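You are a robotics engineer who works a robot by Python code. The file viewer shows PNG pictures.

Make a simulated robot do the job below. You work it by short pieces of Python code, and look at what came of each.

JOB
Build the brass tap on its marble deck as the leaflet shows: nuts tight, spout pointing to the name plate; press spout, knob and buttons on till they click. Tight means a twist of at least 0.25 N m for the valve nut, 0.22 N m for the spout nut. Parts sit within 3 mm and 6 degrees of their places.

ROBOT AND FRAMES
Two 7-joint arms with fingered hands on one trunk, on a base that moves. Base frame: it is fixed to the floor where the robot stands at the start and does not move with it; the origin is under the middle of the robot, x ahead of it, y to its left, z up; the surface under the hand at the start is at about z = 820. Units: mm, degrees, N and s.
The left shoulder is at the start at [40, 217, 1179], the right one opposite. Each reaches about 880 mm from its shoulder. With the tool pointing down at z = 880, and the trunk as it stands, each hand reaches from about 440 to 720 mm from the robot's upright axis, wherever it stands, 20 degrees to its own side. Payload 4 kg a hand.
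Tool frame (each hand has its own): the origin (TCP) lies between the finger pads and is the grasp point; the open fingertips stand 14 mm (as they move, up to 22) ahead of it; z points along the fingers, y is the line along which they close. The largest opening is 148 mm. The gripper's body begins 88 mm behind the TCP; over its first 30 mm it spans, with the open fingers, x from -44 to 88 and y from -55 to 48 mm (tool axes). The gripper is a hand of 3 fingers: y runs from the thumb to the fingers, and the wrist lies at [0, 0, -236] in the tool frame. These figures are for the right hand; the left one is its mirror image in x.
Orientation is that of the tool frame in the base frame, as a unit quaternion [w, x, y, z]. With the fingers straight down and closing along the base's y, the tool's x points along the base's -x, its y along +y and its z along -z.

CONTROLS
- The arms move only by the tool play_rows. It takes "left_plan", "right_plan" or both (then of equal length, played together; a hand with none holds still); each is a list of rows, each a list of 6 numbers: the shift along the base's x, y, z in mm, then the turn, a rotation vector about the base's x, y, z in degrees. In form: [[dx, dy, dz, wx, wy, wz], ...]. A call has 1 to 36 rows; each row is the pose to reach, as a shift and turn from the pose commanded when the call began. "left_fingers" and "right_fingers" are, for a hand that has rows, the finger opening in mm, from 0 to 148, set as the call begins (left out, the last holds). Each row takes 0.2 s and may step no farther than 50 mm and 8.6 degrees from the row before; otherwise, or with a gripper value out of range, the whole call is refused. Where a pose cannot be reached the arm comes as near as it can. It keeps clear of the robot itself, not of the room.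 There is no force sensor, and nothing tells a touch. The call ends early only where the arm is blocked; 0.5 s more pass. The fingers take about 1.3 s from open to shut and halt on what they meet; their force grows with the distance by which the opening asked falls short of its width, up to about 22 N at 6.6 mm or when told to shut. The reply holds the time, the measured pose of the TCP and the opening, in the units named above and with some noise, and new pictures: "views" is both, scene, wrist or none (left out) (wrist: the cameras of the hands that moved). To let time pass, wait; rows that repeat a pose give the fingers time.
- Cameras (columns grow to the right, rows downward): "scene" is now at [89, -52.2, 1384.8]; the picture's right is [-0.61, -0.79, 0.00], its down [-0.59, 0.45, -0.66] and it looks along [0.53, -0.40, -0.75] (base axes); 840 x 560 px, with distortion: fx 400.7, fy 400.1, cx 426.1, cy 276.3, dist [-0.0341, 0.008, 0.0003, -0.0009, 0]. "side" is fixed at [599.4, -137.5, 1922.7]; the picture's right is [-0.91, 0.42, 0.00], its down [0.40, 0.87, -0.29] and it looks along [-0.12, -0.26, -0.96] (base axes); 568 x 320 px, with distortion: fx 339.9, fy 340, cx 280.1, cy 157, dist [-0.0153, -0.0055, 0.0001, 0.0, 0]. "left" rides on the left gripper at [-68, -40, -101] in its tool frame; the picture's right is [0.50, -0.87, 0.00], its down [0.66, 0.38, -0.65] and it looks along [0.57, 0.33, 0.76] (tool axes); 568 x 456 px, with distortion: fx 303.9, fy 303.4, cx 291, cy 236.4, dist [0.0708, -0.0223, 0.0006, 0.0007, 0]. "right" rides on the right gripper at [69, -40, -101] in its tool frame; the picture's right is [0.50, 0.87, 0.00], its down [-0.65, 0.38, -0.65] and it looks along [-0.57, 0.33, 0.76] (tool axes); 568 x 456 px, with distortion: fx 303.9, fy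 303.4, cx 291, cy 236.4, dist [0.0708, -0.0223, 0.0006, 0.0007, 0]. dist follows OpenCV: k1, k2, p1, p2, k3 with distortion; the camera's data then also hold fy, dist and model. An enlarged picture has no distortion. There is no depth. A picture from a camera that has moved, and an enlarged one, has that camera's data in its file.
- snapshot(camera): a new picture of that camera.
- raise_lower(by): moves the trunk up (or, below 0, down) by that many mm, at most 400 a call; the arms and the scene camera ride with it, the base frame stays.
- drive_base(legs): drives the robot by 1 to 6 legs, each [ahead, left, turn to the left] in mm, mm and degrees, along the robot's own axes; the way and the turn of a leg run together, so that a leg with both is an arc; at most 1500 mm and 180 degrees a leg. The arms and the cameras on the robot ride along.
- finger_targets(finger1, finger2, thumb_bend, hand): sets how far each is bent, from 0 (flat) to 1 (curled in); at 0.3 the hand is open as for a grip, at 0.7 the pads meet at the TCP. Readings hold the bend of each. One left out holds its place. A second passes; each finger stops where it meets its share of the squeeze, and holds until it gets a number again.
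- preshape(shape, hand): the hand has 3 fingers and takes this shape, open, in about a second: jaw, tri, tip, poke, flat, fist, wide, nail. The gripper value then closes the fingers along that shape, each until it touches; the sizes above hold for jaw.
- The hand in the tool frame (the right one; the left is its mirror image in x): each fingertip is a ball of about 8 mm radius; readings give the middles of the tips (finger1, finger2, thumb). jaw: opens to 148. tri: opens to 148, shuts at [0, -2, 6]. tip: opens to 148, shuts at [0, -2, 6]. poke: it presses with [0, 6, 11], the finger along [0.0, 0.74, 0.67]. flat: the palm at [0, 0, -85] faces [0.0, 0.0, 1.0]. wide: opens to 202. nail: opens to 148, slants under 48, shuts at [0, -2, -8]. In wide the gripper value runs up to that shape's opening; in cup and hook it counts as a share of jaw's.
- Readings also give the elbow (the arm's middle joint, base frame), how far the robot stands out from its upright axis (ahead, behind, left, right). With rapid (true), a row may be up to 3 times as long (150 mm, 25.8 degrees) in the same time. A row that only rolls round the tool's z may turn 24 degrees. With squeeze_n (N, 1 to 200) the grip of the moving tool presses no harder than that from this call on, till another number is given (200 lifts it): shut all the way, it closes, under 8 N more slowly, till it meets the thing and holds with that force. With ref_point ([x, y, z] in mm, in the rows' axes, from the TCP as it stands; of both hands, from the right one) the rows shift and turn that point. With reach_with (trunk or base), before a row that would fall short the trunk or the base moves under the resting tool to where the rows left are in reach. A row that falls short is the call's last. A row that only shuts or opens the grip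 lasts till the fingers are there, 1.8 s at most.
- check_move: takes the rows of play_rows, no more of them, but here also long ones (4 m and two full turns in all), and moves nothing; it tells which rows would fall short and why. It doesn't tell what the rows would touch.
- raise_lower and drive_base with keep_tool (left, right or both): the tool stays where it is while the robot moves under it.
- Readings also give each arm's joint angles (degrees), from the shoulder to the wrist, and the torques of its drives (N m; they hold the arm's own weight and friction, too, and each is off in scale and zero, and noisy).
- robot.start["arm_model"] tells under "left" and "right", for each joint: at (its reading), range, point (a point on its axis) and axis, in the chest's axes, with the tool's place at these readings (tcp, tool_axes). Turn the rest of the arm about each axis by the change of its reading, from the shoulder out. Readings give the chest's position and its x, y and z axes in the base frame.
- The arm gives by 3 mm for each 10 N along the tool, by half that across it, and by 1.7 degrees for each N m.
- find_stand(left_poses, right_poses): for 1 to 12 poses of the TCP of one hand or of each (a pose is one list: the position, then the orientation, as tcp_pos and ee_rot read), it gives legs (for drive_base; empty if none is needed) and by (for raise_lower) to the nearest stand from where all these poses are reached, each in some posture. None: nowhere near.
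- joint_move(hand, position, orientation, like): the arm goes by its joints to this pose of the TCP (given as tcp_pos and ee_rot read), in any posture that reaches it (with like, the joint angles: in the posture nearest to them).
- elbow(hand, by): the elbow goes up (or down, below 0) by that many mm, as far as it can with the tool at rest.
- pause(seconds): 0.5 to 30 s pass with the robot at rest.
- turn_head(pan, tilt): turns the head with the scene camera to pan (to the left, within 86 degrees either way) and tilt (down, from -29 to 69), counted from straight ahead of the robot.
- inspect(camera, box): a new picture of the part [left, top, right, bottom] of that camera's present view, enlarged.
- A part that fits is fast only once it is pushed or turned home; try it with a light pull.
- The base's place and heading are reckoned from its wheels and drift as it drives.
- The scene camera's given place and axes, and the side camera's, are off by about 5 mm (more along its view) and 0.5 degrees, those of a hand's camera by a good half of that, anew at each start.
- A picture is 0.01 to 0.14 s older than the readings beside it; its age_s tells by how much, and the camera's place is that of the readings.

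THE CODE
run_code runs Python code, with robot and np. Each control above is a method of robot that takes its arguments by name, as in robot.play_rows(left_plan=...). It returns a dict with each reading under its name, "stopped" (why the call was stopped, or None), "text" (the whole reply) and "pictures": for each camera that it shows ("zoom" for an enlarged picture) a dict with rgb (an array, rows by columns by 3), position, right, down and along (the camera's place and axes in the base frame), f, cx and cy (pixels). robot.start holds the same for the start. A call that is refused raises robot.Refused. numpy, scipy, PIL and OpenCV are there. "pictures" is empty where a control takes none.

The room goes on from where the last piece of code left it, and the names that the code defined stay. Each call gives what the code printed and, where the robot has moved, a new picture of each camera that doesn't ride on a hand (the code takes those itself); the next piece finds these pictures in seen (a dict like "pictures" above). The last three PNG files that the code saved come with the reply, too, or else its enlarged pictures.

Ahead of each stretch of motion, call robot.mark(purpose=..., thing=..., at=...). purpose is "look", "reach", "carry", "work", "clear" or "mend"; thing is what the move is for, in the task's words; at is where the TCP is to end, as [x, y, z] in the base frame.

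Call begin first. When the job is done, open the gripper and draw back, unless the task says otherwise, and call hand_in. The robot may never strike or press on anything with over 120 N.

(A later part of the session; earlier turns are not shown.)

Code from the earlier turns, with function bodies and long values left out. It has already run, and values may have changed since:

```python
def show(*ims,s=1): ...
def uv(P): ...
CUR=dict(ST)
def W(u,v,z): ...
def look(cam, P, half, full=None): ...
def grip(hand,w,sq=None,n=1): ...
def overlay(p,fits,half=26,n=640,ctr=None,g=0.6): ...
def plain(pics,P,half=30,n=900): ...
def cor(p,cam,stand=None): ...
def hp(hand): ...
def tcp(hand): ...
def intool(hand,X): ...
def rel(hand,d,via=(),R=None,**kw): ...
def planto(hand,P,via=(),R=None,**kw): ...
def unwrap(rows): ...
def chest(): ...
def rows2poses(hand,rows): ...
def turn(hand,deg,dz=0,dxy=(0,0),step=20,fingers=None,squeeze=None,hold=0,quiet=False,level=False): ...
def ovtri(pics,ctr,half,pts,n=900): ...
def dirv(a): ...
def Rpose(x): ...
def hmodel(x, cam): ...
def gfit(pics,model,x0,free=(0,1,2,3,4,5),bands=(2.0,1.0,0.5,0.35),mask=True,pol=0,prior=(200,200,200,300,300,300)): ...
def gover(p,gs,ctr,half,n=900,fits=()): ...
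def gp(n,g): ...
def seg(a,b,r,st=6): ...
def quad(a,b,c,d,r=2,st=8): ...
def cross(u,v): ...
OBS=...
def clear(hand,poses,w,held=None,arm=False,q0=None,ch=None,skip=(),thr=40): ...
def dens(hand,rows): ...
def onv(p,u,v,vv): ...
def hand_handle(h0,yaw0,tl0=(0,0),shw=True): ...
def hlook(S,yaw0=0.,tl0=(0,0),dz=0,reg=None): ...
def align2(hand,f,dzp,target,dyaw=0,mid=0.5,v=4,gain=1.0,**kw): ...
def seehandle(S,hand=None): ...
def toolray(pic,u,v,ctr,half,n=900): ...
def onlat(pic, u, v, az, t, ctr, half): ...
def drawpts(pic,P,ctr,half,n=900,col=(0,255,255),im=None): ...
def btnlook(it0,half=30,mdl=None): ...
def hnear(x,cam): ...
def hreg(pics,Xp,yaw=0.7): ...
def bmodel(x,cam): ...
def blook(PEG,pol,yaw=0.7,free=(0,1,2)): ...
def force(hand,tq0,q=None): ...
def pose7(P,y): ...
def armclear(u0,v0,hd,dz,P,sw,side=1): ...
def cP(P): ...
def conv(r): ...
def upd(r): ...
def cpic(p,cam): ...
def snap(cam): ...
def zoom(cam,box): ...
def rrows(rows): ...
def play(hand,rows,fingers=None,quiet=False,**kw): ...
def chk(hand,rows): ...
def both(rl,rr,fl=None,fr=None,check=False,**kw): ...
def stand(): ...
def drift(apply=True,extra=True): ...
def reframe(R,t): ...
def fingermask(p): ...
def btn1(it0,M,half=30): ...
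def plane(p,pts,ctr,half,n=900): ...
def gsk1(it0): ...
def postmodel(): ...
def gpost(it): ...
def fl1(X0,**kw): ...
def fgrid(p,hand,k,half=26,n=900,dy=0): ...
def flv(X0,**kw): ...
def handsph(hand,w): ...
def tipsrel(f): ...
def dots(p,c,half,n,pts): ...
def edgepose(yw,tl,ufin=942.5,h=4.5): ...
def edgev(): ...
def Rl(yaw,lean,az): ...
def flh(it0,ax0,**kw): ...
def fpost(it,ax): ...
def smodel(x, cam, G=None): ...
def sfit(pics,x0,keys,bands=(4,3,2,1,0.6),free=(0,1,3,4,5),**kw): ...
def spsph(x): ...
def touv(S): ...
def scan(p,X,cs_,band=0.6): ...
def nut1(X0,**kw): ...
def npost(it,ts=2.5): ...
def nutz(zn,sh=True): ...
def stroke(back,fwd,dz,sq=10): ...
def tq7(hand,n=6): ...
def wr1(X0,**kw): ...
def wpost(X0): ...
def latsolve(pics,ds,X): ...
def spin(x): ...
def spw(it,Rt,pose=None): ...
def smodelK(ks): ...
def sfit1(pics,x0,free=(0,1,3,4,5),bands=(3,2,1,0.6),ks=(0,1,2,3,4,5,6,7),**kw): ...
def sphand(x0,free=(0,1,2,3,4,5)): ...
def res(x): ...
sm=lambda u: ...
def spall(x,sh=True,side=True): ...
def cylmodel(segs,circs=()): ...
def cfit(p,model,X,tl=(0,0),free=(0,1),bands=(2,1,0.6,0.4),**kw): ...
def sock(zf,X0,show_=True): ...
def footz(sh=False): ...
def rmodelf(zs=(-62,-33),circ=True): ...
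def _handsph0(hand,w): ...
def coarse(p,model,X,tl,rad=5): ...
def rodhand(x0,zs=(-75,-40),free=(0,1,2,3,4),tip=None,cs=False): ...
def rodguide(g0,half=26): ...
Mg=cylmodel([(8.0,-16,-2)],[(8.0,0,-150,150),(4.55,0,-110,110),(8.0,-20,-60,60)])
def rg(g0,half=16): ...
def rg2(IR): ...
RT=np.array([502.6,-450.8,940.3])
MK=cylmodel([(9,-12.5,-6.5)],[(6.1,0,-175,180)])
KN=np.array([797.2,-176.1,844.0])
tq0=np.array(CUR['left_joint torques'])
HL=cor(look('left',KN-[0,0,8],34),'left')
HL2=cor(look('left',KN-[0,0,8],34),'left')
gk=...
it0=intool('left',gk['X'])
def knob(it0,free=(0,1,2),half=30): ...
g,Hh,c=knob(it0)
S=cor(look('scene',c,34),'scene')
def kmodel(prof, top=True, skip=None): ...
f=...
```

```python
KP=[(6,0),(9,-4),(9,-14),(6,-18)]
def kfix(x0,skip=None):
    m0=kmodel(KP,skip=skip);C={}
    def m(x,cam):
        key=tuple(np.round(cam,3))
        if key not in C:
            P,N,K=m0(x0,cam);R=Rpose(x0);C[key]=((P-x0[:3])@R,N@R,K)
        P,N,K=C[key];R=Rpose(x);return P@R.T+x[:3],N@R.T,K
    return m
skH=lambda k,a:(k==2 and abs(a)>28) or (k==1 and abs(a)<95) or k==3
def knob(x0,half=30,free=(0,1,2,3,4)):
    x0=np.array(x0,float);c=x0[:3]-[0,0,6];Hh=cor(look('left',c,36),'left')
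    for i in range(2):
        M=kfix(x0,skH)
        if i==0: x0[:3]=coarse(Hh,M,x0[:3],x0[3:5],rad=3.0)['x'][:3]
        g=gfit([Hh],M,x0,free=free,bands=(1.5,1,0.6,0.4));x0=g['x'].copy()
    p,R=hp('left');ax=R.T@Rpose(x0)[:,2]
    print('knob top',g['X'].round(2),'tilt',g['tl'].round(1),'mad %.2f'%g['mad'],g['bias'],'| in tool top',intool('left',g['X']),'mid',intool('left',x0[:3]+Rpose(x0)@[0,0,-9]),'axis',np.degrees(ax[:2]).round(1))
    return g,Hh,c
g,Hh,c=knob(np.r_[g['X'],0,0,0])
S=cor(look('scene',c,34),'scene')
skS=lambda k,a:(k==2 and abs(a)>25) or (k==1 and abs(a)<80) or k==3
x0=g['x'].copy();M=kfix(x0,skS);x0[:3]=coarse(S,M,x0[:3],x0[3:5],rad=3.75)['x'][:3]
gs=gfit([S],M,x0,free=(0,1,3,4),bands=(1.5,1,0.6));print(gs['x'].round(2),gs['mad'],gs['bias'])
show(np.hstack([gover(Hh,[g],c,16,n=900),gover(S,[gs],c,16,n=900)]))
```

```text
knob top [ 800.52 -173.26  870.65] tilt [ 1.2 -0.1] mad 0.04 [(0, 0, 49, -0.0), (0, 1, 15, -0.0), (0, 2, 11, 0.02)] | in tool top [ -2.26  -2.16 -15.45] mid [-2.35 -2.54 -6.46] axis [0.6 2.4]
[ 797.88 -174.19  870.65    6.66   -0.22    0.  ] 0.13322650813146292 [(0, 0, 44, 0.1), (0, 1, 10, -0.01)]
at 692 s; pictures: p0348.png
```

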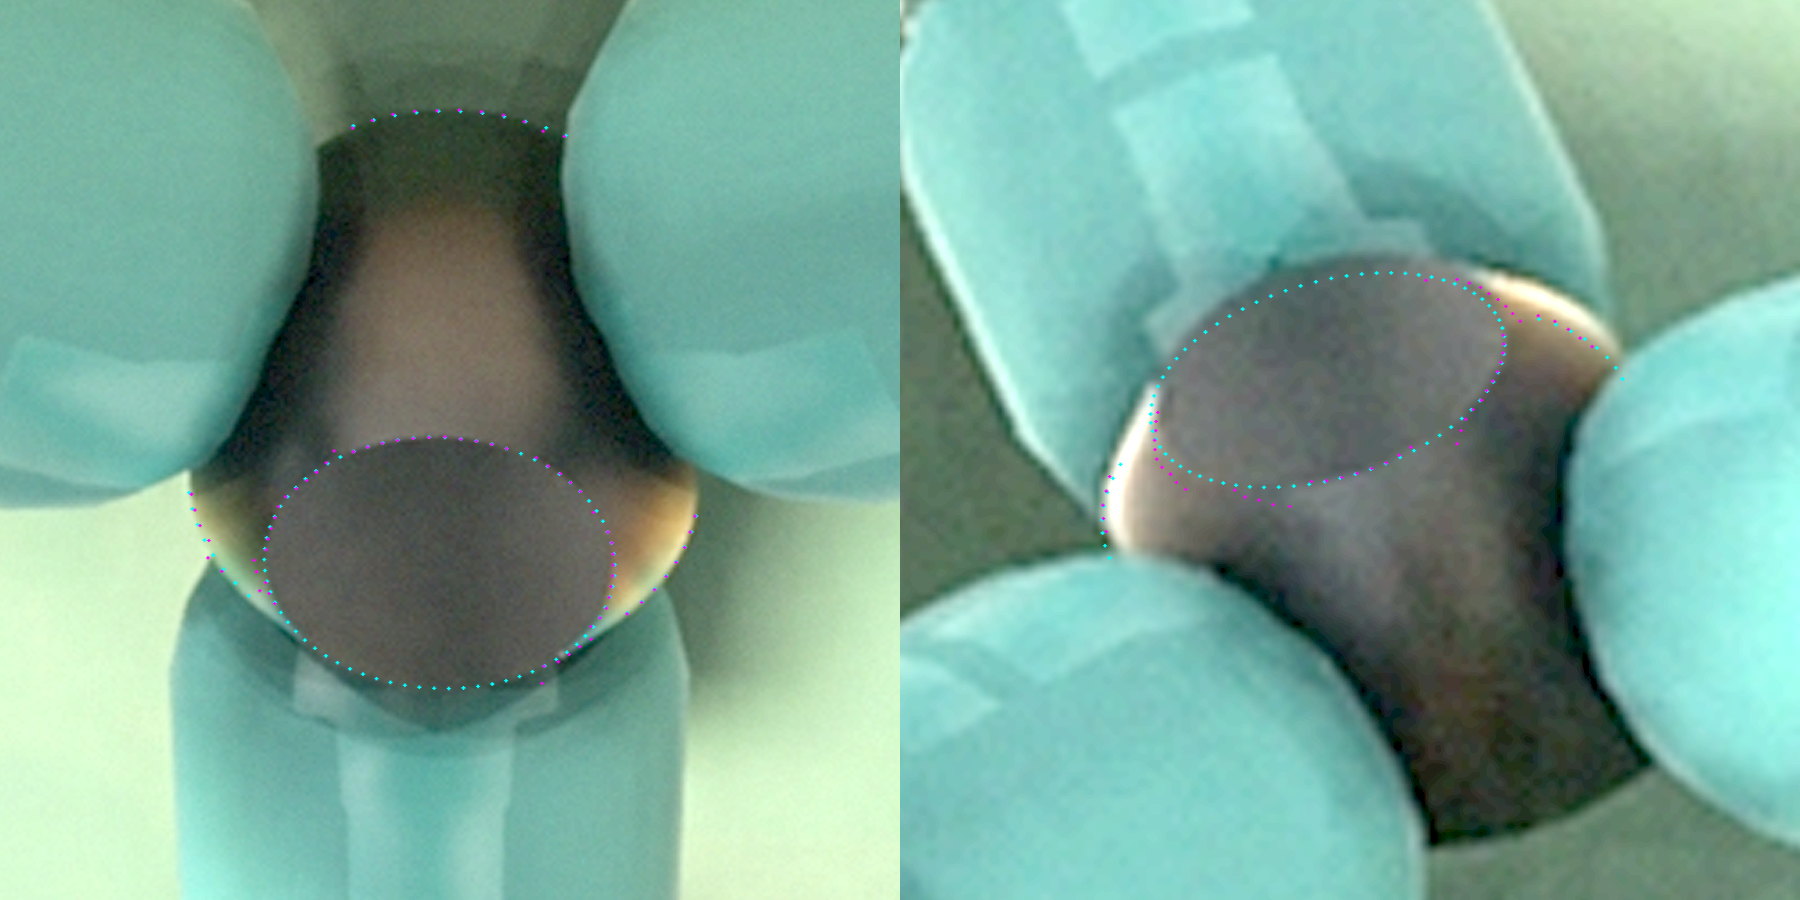

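```python
KIT=np.array([-1.1,-1.5,-14.0]);KAX=np.array([0.6,2.4])
held=np.array([[-1,-1.5,-5,11]])
for yw in (90,100,80):
  for ln in (3.5,4.5,5.5,7):
    R=Rl(yw,ln,0)
    print(yw,ln,end=' ');clear('left',[(np.array([RT[0],RT[1],z]),R) for z in (955,945,936,932)],16,skip=('rod',),thr=22)
print(OBS['spout'][:,3].max())
```

```text
90 3.5 {'spout': (0.7, 3, [591, -276, 1042])}
90 4.5 {'spout': (2.6, 3, [593, -276, 1042])}
90 5.5 {'spout': (4.6, 3, [595, -276, 1043])}
90 7 {'spout': (7.5, 3, [598, -276, 1043])}
100 3.5 {'spout': (1.6, 3, [591, -281, 1042])}
100 4.5 {'spout': (3.5, 3, [593, -281, 1042])}
100 5.5 {'spout': (5.5, 3, [595, -281, 1043])}
100 7 {'spout': (8.4, 3, [598, -281, 1043])}
80 3.5 {'spout': (1.8, 3, [591, -270, 1042])}
80 4.5 {'spout': (3.7, 3, [593, -270, 1042])}
80 5.5 {'spout': (5.6, 3, [595, -270, 1043])}
80 7 {'spout': (8.5, 3, [598, -270, 1043])}
14.2
at 692 s; pictures: none, as the robot has not moved
```

```python
RKP=Rl(90,6,0)
bot_tool=KIT+np.array([0,0,18.0])
Pend=RT+[0,0,10]-RKP@bot_tool;print(Pend,uv(Pend))
rows=planto('left',Pend,via=[W(800,60,895),W(700,25,935),W(632,-60,965),W(622,-225,970)],R=RKP,v=24,w=6,blend=45,rspan=(0.15,0.8))
print(len(rows));clear('left',rows2poses('left',rows),16,held=held,arm=True,skip=('knob',),thr=45)
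print(np.round(rows,1))
r=robot.check_move(left_plan=rrows(rows));print(r['text'].split('\nleft fingertips')[0])
```

```text
[ 501.24 -451.52  954.43] [ 615.27 -276.68  954.43]
23
{'leaflet': (36.7, 17, [683, -112, 1083]), 'blacktray': (44.3, 0, [773, 97, 888]), 'rod': (6.7, 22, [617, -275, 959]), 'spout': (10.6, 22, [595, -276, 1065]), 'white': (40.6, 0, [811, 36, 877]), 'whitetray': (31.4, 0, [773, 97, 888])}
[[  -3.6   -2.3    8.2    0.     0.    -0. ]
 [ -11.1   -7.    24.4    0.     0.    -0. ]
 [ -26.   -11.1   41.3    0.     0.    -0. ]
 [ -46.8  -12.3   51.1    0.     0.    -0.1]
 [ -68.4  -12.9   59.3    0.     0.2   -2.3]
 [ -90.   -13.7   67.4    0.     0.4   -4.6]
 [-111.4  -17.    75.3    0.     0.6   -6.8]
 [-132.3  -23.6   82.7    0.     0.8   -9. ]
 [-152.   -33.4   89.5    0.     0.9  -11.2]
 [-170.7  -45.4   95.7    0.1    1.1  -13.4]
 [-189.   -58.3  101.7    0.1    1.3  -15.6]
 [-205.3  -73.9  106.4    0.1    1.5  -17.8]
 [-218.9  -92.2  109.7    0.1    1.7  -20. ]
 [-229.3 -112.7  111.4    0.1    1.9  -22.2]
 [-237.8 -134.2  112.2    0.1    2.1  -24.4]
 [-246.2 -155.7  112.9    0.1    2.2  -26.6]
 [-254.5 -177.2  113.5    0.1    2.4  -28.8]
 [-262.9 -198.8  114.2    0.1    2.5  -30. ]
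 [-271.5 -220.2  113.9    0.1    2.5  -30. ]
 [-280.6 -241.1  110.5    0.1    2.5  -30. ]
 [-288.6 -258.5  105.3    0.1    2.5  -30. ]
 [-294.  -269.9  101.5    0.1    2.5  -30. ]
 [-296.7 -275.6   99.6    0.1    2.5  -30. ]]
every row is in reach
at 692 s; pictures: scene, side
```

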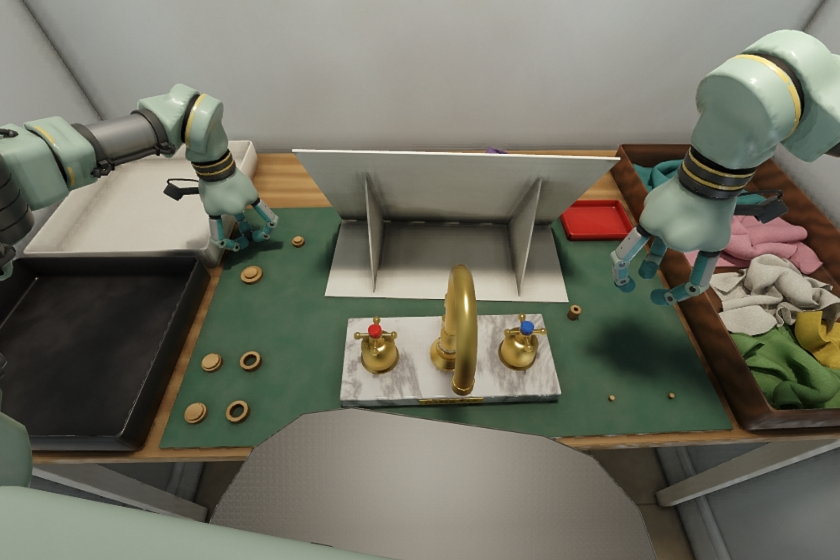

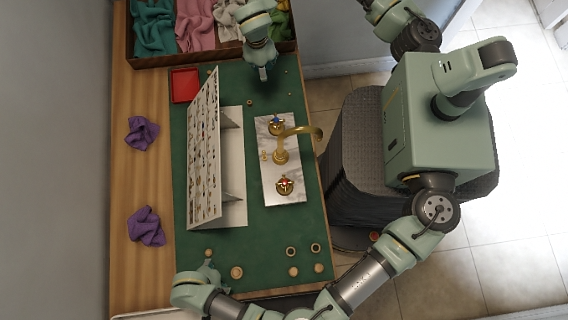

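```python
Pend=Pend+W(1.5,0,0)
rows=planto('left',Pend,via=[W(800,60,895),W(700,25,935),W(634,-60,965),W(625,-225,970)],R=RKP,v=20,w=6,blend=45,rspan=(0.15,0.8))
robot.mark(purpose='carry',thing='knob',at=Pend.round(1).tolist())
print(len(rows));play('left',rows)
p,R=hp('left');g,Hh,c=knob(np.r_[p+R@np.array([-2.26,-2.16,-15.45]),3,-1,0])
c=RT+[0,0,0]
HL=cor(look('left',c,50),'left');S=cor(look('scene',c,45),'scene');S3=cor(look('side',c,45),'side')
show(np.hstack([gover(HL,[g],c,42,n=800),overlay(S,[],ctr=c,half=42,n=800)[:,150:700],overlay(S3,[],ctr=c,half=42,n=800)[:,100:700]]))
```

```text
27
t=698.4 left p=[ 500.32 -451.57  953.83] lag=[-3.19 -3.23  0.11] yaw'=89.9 tilt=[-5.65  1.88] w=16.1 q=[  96.   17.  -95.  102. -112.  102.   63.] elbow_uv=[ 630.    4. 1212.]
   tips=[[-12.2, 7.7, -9.5], [12.5, 7.2, -9.3], [0.3, -15.4, -10.5]] tq=[18.55, 0.09, 6.44, -0.24, 0.05, -0.26, 0.03]
knob top [ 504.36 -450.77  969.26] tilt [ 2.9 -2.4] mad 0.06 [(0, 0, 40, 0.01), (0, 1, 15, -0.0), (0, 2, 8, 0.03)] | in tool top [ -2.03  -1.97 -15.72] mid [-2.23 -2.35 -6.73] axis [1.3 2.4]
at 698 s; pictures: scene, side, p0349.png
```

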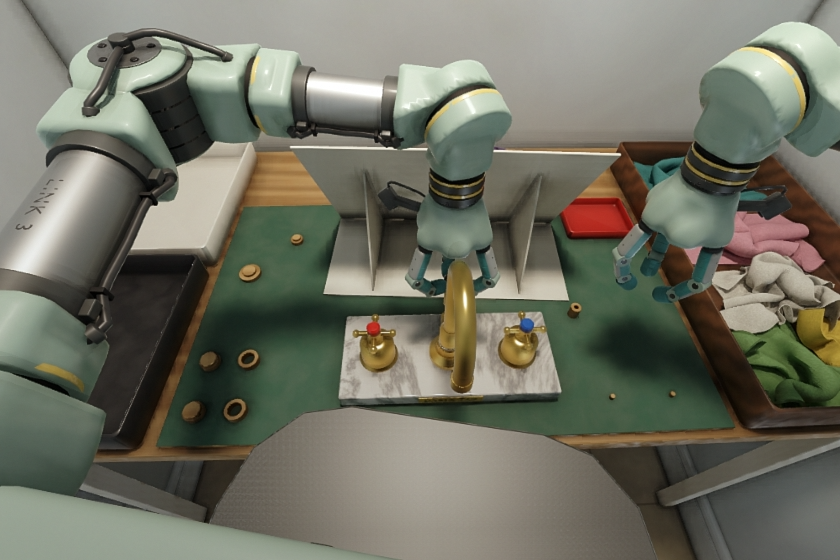

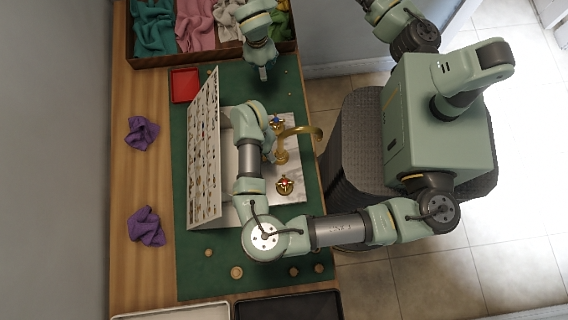

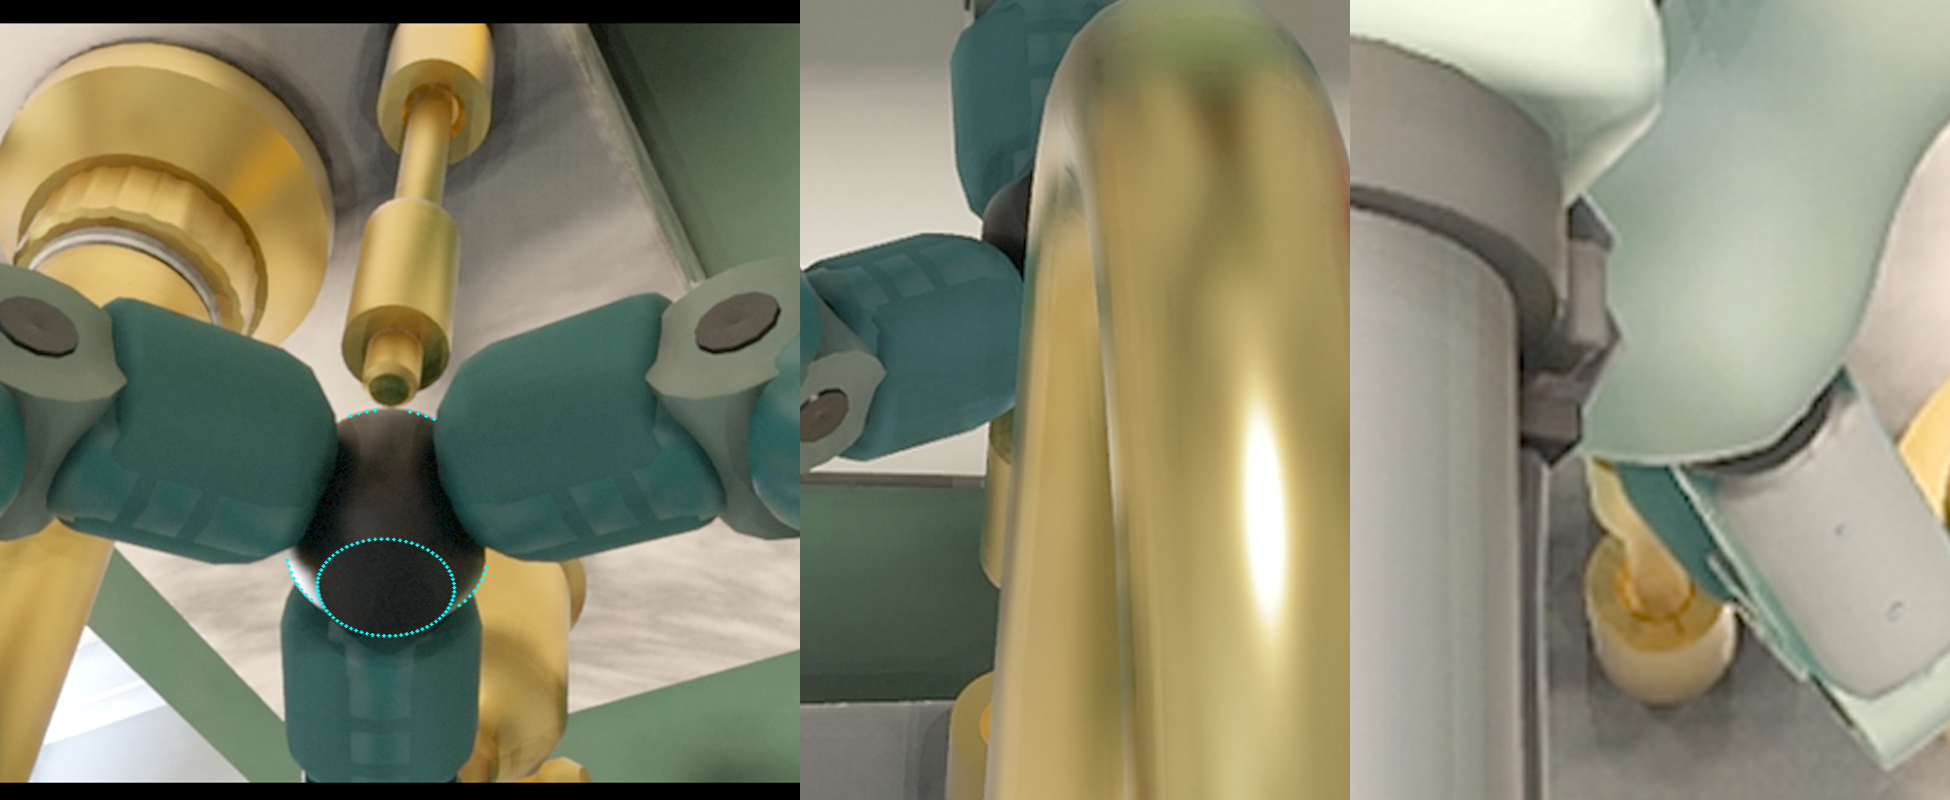

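```python
MR=cylmodel([(6,-27,-10),(3,-60,-42),(3,-6,-2)],[(6,-29.3,-60,60),(6,-7.3,-100,100),(2.0,0,-175,180)])
def rodL(Hh,x0,M=MR,free=(0,1,2,3,4)):
    x=coarse(Hh,M,x0[:3],x0[3:5],rad=3.75)['x']
    f=cfit([Hh],M,x[:3],tl=x[3:5],free=free,bands=(1.5,1,0.6,0.4));print('rod top',f['X'].round(2),f['tl'].round(1),'mad %.2f'%f['mad'],f['bias']);return f
fr=rodL(HL,np.r_[RT,0,0])
fg=cfit([HL],Mg,np.r_[coarse(HL,Mg,[502.5,-450.5,874],(0,0),rad=3.75)['x'][:2],874],free=(0,1,2),bands=(1.5,1,0.6,0.4));print('guide',fg['X'].round(2),fg['mad'])
HR=cor(look('right',RT+[0,0,-10],60),'right')
show(np.hstack([gover(HL,[fr,g,fg],RT+[0,0,-15],36,n=900),overlay(HR,[],ctr=RT+[0,0,-10],half=55,n=900)]))
```

```text
rod top [ 501.45 -450.    938.37] [-1.6 -1.2] mad 0.07 [(0, 0, 24, -0.04), (0, 1, 24, 0.03), (0, 2, 24, 0.06), (0, 10, 25, 0.02), (0, 11, 41, -0.06), (0, 12, 72, 0.11)]
guide [ 502.97 -449.37  874.94] 0.037161074958319155
at 698 s; pictures: p0350.png
```

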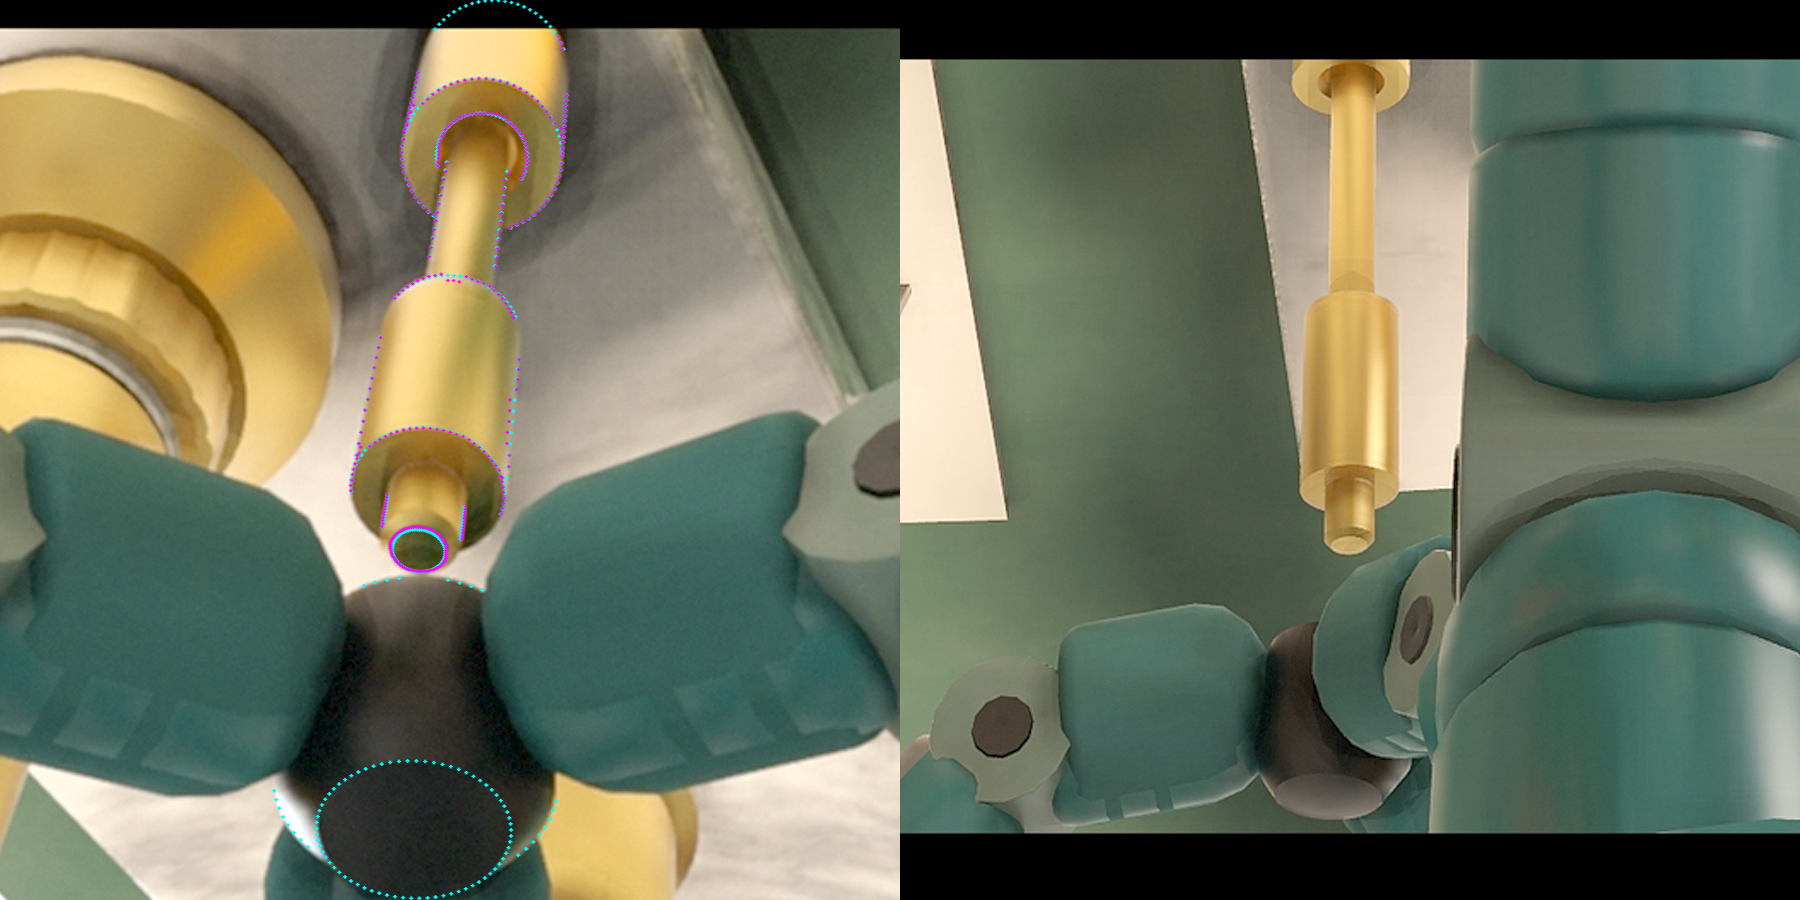

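```python
MR=cylmodel([(6,-27,-10),(3,-60,-42),(3,-6,-2)],[(6,-29.3,-60,60),(6,-7.3,-100,100),(2.15,0,-175,180)])
def shiftcam(p,d):
    q=dict(p);q['position']=p['position']+d;return q
skR=lambda k,a:(k==2) or (k==1 and abs(a)<80) or k==3
def relknob(xr,xk,M=MR,show_=True,fixrodz=None):
    c=xr[:3]+[0,0,-10]
    HL=cor(look('left',c+[0,0,4],50),'left');HR=cor(look('right',c+[0,0,6],58),'right')
    fr=rodL(HL,xr,M)
    f2=rodL(HR,fr['x'],M,free=(0,2,3));HR2=shiftcam(HR,fr['X']-f2['X'])
    f3=cfit([HL,HR2],M,fr['X'],tl=fr['tl'],free=(0,1,2,3,4),bands=(0.6,0.4));print(' both rod',f3['X'].round(2),f3['tl'].round(1))
    x0=np.array(xk,float)
    def km(x0):
        a=kfix(x0,skH);b=kfix(x0,skR)
        return lambda x,cam:(a if np.allclose(cam,HL['position']) else b)(x,cam)
    ga=coarse(HL,kfix(x0,skH),x0[:3],x0[3:5],rad=3.0)['x'];ga=gfit([HL],kfix(ga,skH),np.r_[ga[:5],0],free=(0,1,2,3,4),bands=(1,0.6,0.4));print(' knob left only',ga['X'].round(2),ga['tl'].round(1))
    x0=ga['x'].copy()
    # slide along the left camera's ray for the best match in the right camera
    ray=x0[:3]-HL['position'];ray/=np.linalg.norm(ray);best=[]
    for s in np.arange(-3,7.1,1):
        x=x0.copy();x[:3]+=s*ray;k=gfit([HL,HR2],km(x),x,free=(0,1,2,3,4),bands=(0.8,0.5));n=sum(b[2] for b in k['bias'] if b[0]==1)
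        best.append((k['mad'],n,s,k));
    print([(round(b[0],3),b[1],b[2],b[3]['X'].round(1).tolist()) for b in best])
    k=min(best,key=lambda b:b[0]/b[1]**2)[3]
    bot=k['X']+Rpose(k['x'])@[0,0,-18];print('knob top',k['X'].round(2),k['tl'].round(1),'bottom',bot.round(2),'peg - bottom',(f3['X']-bot).round(2),'uv',uv(f3['X']-bot).round(2),k['bias'])
    im=np.hstack([gover(HL,[k,f3],c+[0,0,14],26,n=900),gover(HR2,[k,f3],c+[0,0,18],26,n=900)])
    if show_: show(im)
    return f3,k,im
f3,k,im=relknob(fr['x'],g['x'])
```

```text
rod top [ 500.96 -450.34  937.44] [-1.9 -1.3] mad 0.05 [(0, 0, 24, -0.02), (0, 1, 24, 0.0), (0, 2, 24, 0.08), (0, 10, 23, 0.01), (0, 11, 41, -0.07), (0, 12, 72, 0.03)]
rod top [ 502.25 -451.55  937.34] [-0.7 -1.3] mad 0.12 [(0, 0, 24, -0.13), (0, 1, 20, 0.01), (0, 2, 24, -0.06), (0, 10, 19, 0.0), (0, 11, 35, 0.14), (0, 12, 63, 0.01)]
 both rod [ 500.97 -450.32  937.44] [-0.9 -0.7]
 knob left only [ 504.57 -450.67  969.51] [ 3.3 -2.5]
[(0.159, 69, np.float64(-3.0), [506.2, -449.6, 971.6]), (0.176, 55, np.float64(-2.0), [505.1, -450.2, 970.4]), (0.164, 58, np.float64(-1.0), [505.0, -450.2, 970.3]), (0.136, 70, np.float64(0.0), [504.8, -450.5, 969.8]), (0.129, 79, np.float64(1.0), [504.0, -451.1, 968.7]), (0.127, 77, np.float64(2.0), [503.6, -451.2, 968.4]), (0.157, 76, np.float64(3.0), [502.6, -452.1, 967.4]), (0.176, 71, np.float64(4.0), [502.5, -452.1, 966.7]), (0.2, 73, np.float64(5.0), [501.8, -452.9, 965.6]), (0.157, 73, np.float64(6.0), [501.8, -452.7, 965.8]), (0.229, 61, np.float64(7.0), [500.8, -453.5, 964.6])]
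knob top [ 504.03 -451.06  968.72] [ 3.  -3.7] bottom [ 503.08 -449.91  950.78] peg - bottom [ -2.11  -0.41 -13.33] uv [ -1.89  -1.03 -13.33] [(0, 0, 34, 0.05), (0, 1, 16, 0.04), (0, 2, 11, 0.01), (1, 0, 71, 0.1), (1, 1, 8, -0.18)]
at 698 s; pictures: p0351.png
```

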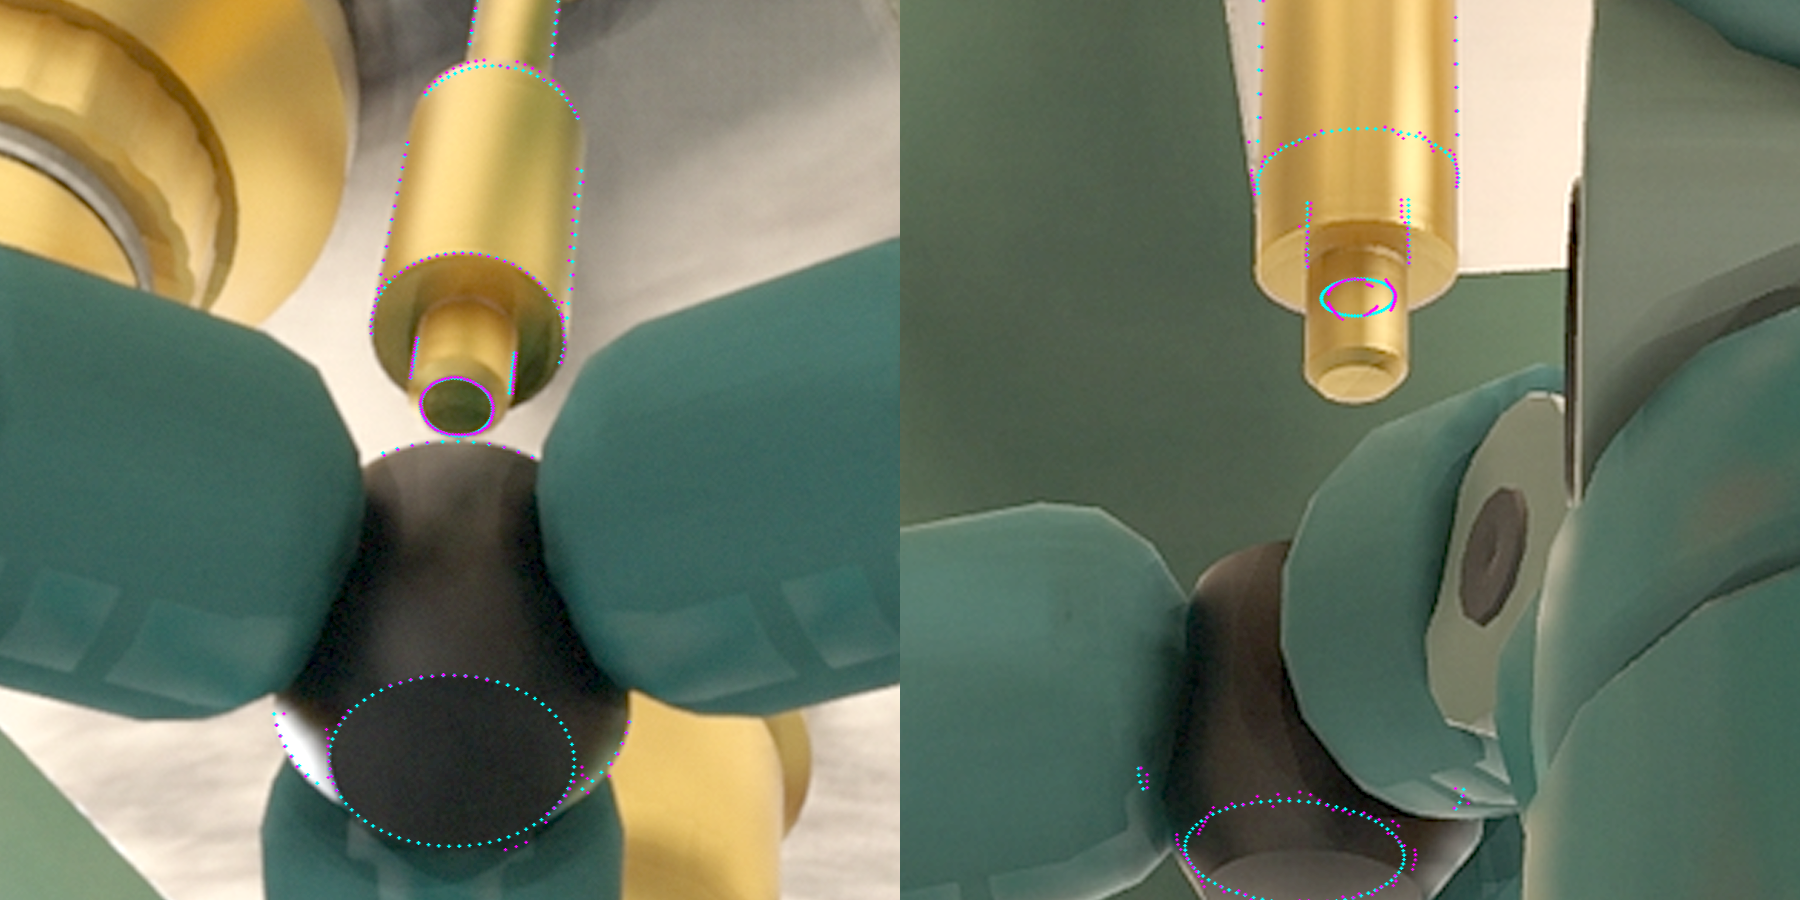

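```python
DRC=np.array([1.3,-1.2,5.3])   # where the right camera sees the rod, less where the left does
def relknob(xr,xk,M=MR,show_=True,rfree=(0,1,2,3,4)):
    global DRC
    c=xr[:3]+[0,0,-10]
    HL=cor(look('left',c+[0,0,4],50),'left');HR=cor(look('right',c+[0,0,10],58),'right')
    fr=rodL(HL,xr,M,free=rfree)
    x=fr['x'].copy();x[:3]+=DRC
    f2=rodL(HR,x,M,free=(0,2,3));HR2=shiftcam(HR,fr['X']-f2['X']);DRC=f2['X']-fr['X']
    f3=cfit([HL,HR2],M,fr['X'],tl=fr['tl'],free=(0,1,2,3,4),bands=(0.6,0.4));print(' both rod',f3['X'].round(2),f3['tl'].round(1))
    x0=np.array(xk,float)
    def km(x0):
        a=kfix(x0,skH);b=kfix(x0,skR)
        return lambda x,cam:(a if np.allclose(cam,HL['position']) else b)(x,cam)
    ga=coarse(HL,kfix(x0,skH),x0[:3],x0[3:5],rad=3.0)['x'];ga=gfit([HL],kfix(ga,skH),np.r_[ga[:5],0],free=(0,1,2,3,4),bands=(1,0.6,0.4));print(' knob left only',ga['X'].round(2),ga['tl'].round(1))
    x0=ga['x'].copy()
    ray=x0[:3]-HL['position'];ray/=np.linalg.norm(ray);best=[]
    for s in np.arange(-3,7.1,1):
        x=x0.copy();x[:3]+=s*ray;k=gfit([HL,HR2],km(x),x,free=(0,1,2,3,4),bands=(0.8,0.5));n=sum(b[2] for b in k['bias'] if b[0]==1)
        best.append((k['mad'],n,s,k));
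    print([(round(b[0],3),b[1],b[3]['X'].round(1).tolist()) for b in best])
    k=min(best,key=lambda b:b[0]/b[1]**2)[3]
    bot=k['X']+Rpose(k['x'])@[0,0,-18];print('knob top',k['X'].round(2),k['tl'].round(1),'bottom',bot.round(2),'peg - bottom',(f3['X']-bot).round(2),'uv',uv(f3['X']-bot).round(2),k['bias'])
    cc=(k['X']+f3['X'])/2-[0,0,6]
    im=np.hstack([gover(HL,[k,f3],cc,28,n=900),gover(HR2,[k,f3],cc,28,n=900)])
    if show_: show(im)
    return f3,k,im
f3,k,im=relknob(fr['x'],g['x'])
```

```text
rod top [ 500.95 -450.36  937.41] [-1.9 -1.3] mad 0.05 [(0, 0, 24, -0.02), (0, 1, 24, 0.01), (0, 2, 24, 0.08), (0, 10, 23, 0.02), (0, 11, 41, -0.07), (0, 12, 72, 0.02)]
rod top [ 502.28 -451.71  942.71] [-0.6 -1.3] mad 0.05 [(0, 0, 24, -0.05), (0, 1, 20, -0.0), (0, 2, 24, -0.0), (0, 10, 19, 0.36), (0, 11, 40, -0.05), (0, 12, 72, 0.0)]
 both rod [ 500.94 -450.35  937.38] [-0.6 -0.4]
 knob left only [ 504.53 -450.7   969.45] [ 3.2 -2.6]
[(0.123, 31, [506.6, -449.4, 972.0]), (0.151, 35, [505.0, -450.4, 970.0]), (0.164, 35, [505.0, -450.5, 970.0]), (0.114, 37, [504.9, -450.5, 969.9]), (0.128, 65, [504.2, -450.9, 969.0]), (0.135, 73, [503.5, -451.4, 968.1]), (0.154, 47, [502.9, -451.8, 967.4]), (0.098, 80, [502.2, -452.5, 966.5]), (0.151, 79, [501.9, -452.3, 966.5]), (0.136, 66, [501.4, -452.8, 965.2]), (0.157, 73, [500.6, -453.3, 964.7])]
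knob top [ 502.21 -452.46  966.53] [ 3.9 -1.5] bottom [ 500.98 -452.    948.58] peg - bottom [ -0.03   1.66 -11.2 ] uv [ -0.54   1.57 -11.2 ] [(0, 0, 38, 0.15), (0, 1, 15, 0.06), (0, 2, 8, 0.56), (1, 0, 72, 0.04), (1, 1, 8, 0.24)]
at 698 s; pictures: p0352.png
```

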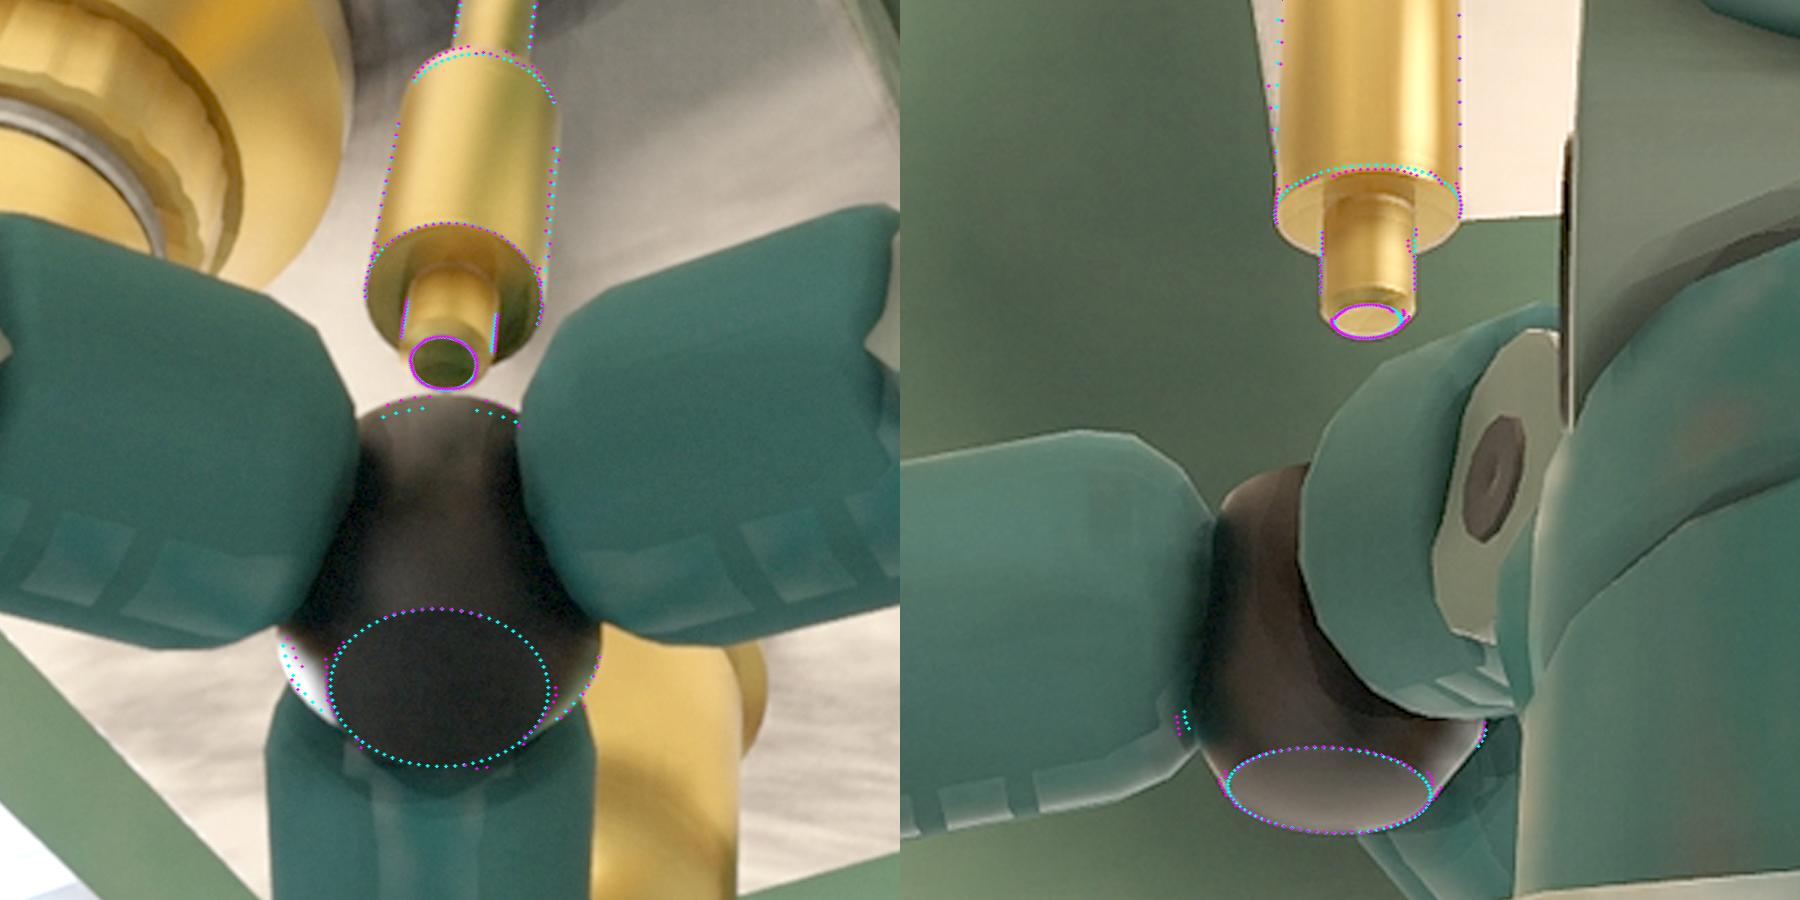

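```python
c=RT-[0,0,10]
HL=cor(look('left',c+[0,0,4],50),'left');HR=cor(look('right',c+[0,0,10],58),'right')
for pg,hd in ((7.3,22),(7.7,22),(8,22),(8,21.5)):
    M=cylmodel([(6,-27,-10),(3,-60,-42),(3,-6,-2)],[(6,-pg-hd,-60,60),(6,-pg,-100,100),(2.15,0,-175,180)])
    print(pg,hd);a=rodL(HL,np.array([502,-449.5,939.5,-1,-1,0]),M);b=rodL(HR,np.array([502.28,-451.7,942.7,-0.6,-0.5,0]),M,free=(0,2,3))
```

```text
7.3 22
rod top [ 501.08 -450.27  937.63] [-1.8 -1.2] mad 0.05 [(0, 0, 24, -0.02), (0, 1, 23, 0.03), (0, 2, 24, 0.09), (0, 10, 24, 0.01), (0, 11, 41, -0.07), (0, 12, 72, 0.02)]
rod top [ 502.28 -451.67  942.7 ] [-0.3 -0.5] mad 0.06 [(0, 0, 24, -0.11), (0, 1, 18, -0.03), (0, 2, 24, 0.0), (0, 10, 25, 0.35), (0, 11, 41, -0.04), (0, 12, 72, 0.01)]
7.7 22
rod top [ 501.16 -450.21  937.73] [-1.3 -0.9] mad 0.05 [(0, 0, 24, -0.03), (0, 1, 24, 0.03), (0, 2, 24, 0.08), (0, 10, 24, 0.01), (0, 11, 41, -0.21), (0, 12, 72, 0.02)]
rod top [ 502.26 -451.7   942.69] [-0.3 -0.5] mad 0.05 [(0, 0, 24, -0.1), (0, 1, 18, -0.04), (0, 2, 24, -0.0), (0, 10, 25, 0.11), (0, 11, 38, -0.02), (0, 12, 72, 0.01)]
8 22
rod top [ 501.25 -450.14  937.87] [-1.  -0.7] mad 0.04 [(0, 0, 24, -0.03), (0, 1, 23, 0.04), (0, 2, 24, 0.08), (0, 10, 24, 0.01), (0, 11, 41, -0.3), (0, 12, 72, 0.01)]
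rod top [ 502.3  -451.64  942.71] [-0.3 -0.5] mad 0.05 [(0, 0, 24, -0.05), (0, 1, 18, -0.03), (0, 2, 24, 0.0), (0, 10, 25, -0.04), (0, 11, 32, 0.05), (0, 12, 72, 0.0)]
8 21.5
rod top [ 501.41 -450.04  938.12] [-1.4 -0.9] mad 0.04 [(0, 0, 24, -0.04), (0, 1, 24, 0.04), (0, 2, 24, 0.07), (0, 10, 24, 0.01), (0, 11, 41, -0.35), (0, 12, 72, 0.02)]
rod top [ 502.28 -451.7   942.68] [-0.3 -0.5] mad 0.05 [(0, 0, 24, -0.1), (0, 1, 18, -0.05), (0, 2, 24, -0.0), (0, 10, 25, 0.21), (0, 11, 30, 0.06), (0, 12, 72, 0.01)]
at 698 s; pictures: 2207_zoom.png, 2209_zoom.png
```

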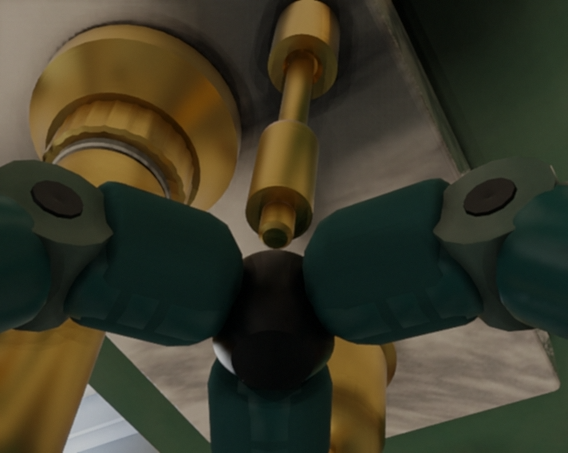

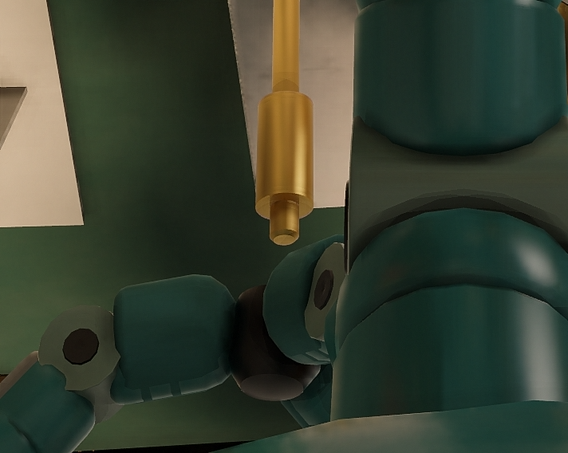

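```python
MR=cylmodel([(6,-27,-10),(3,-60,-42),(3,-6,-2)],[(6,-30,-60,60),(5.8,-8,-100,100),(2.15,0,-175,180)])
f0=rodL(HL,np.array([501.25,-450.14,937.87,-1,-0.7,0]),MR);f0R=rodL(HR,np.array([502.28,-451.7,942.7,-0.3,-0.5,0]),MR,free=(0,2,3))
p_before=tcp('left').copy();kx=k['x'].copy()
rel('left',W(-0.6,1.5,-9),via=[W(-0.6,1.5,-3)],v=3,blend=3)
c=RT-[0,0,4]
HL=cor(look('left',c,50),'left');HR=cor(look('right',c,58),'right')
plain([HL,HR],c,half=30,n=900)
```

```text
rod top [ 501.44 -450.02  938.17] [-0.9 -0.6] mad 0.05 [(0, 0, 24, -0.02), (0, 1, 24, 0.04), (0, 2, 24, 0.07), (0, 10, 24, 0.01), (0, 11, 41, -0.16), (0, 12, 72, 0.02)]
rod top [ 502.29 -451.65  942.71] [-0.3 -0.5] mad 0.05 [(0, 0, 24, -0.05), (0, 1, 18, -0.03), (0, 2, 24, 0.0), (0, 10, 25, -0.05), (0, 11, 32, 0.16), (0, 12, 72, 0.01)]
t=699.5 left p=[ 501.99 -450.25  943.87] lag=[-3.47 -2.24  0.21] yaw'=90.0 tilt=[-5.55  1.78] w=16.1 q=[  95.   17.  -96.  103. -112.  102.   63.] elbow_uv=[ 631.    3. 1205.]
   tips=[[-12.2, 7.7, -9.5], [12.5, 7.2, -9.3], [0.3, -15.4, -10.5]] tq=[18.18, -0.43, 6.25, 0.24, -0.06, -0.28, 0.09]
at 699 s; pictures: scene, side, p0353.png
```

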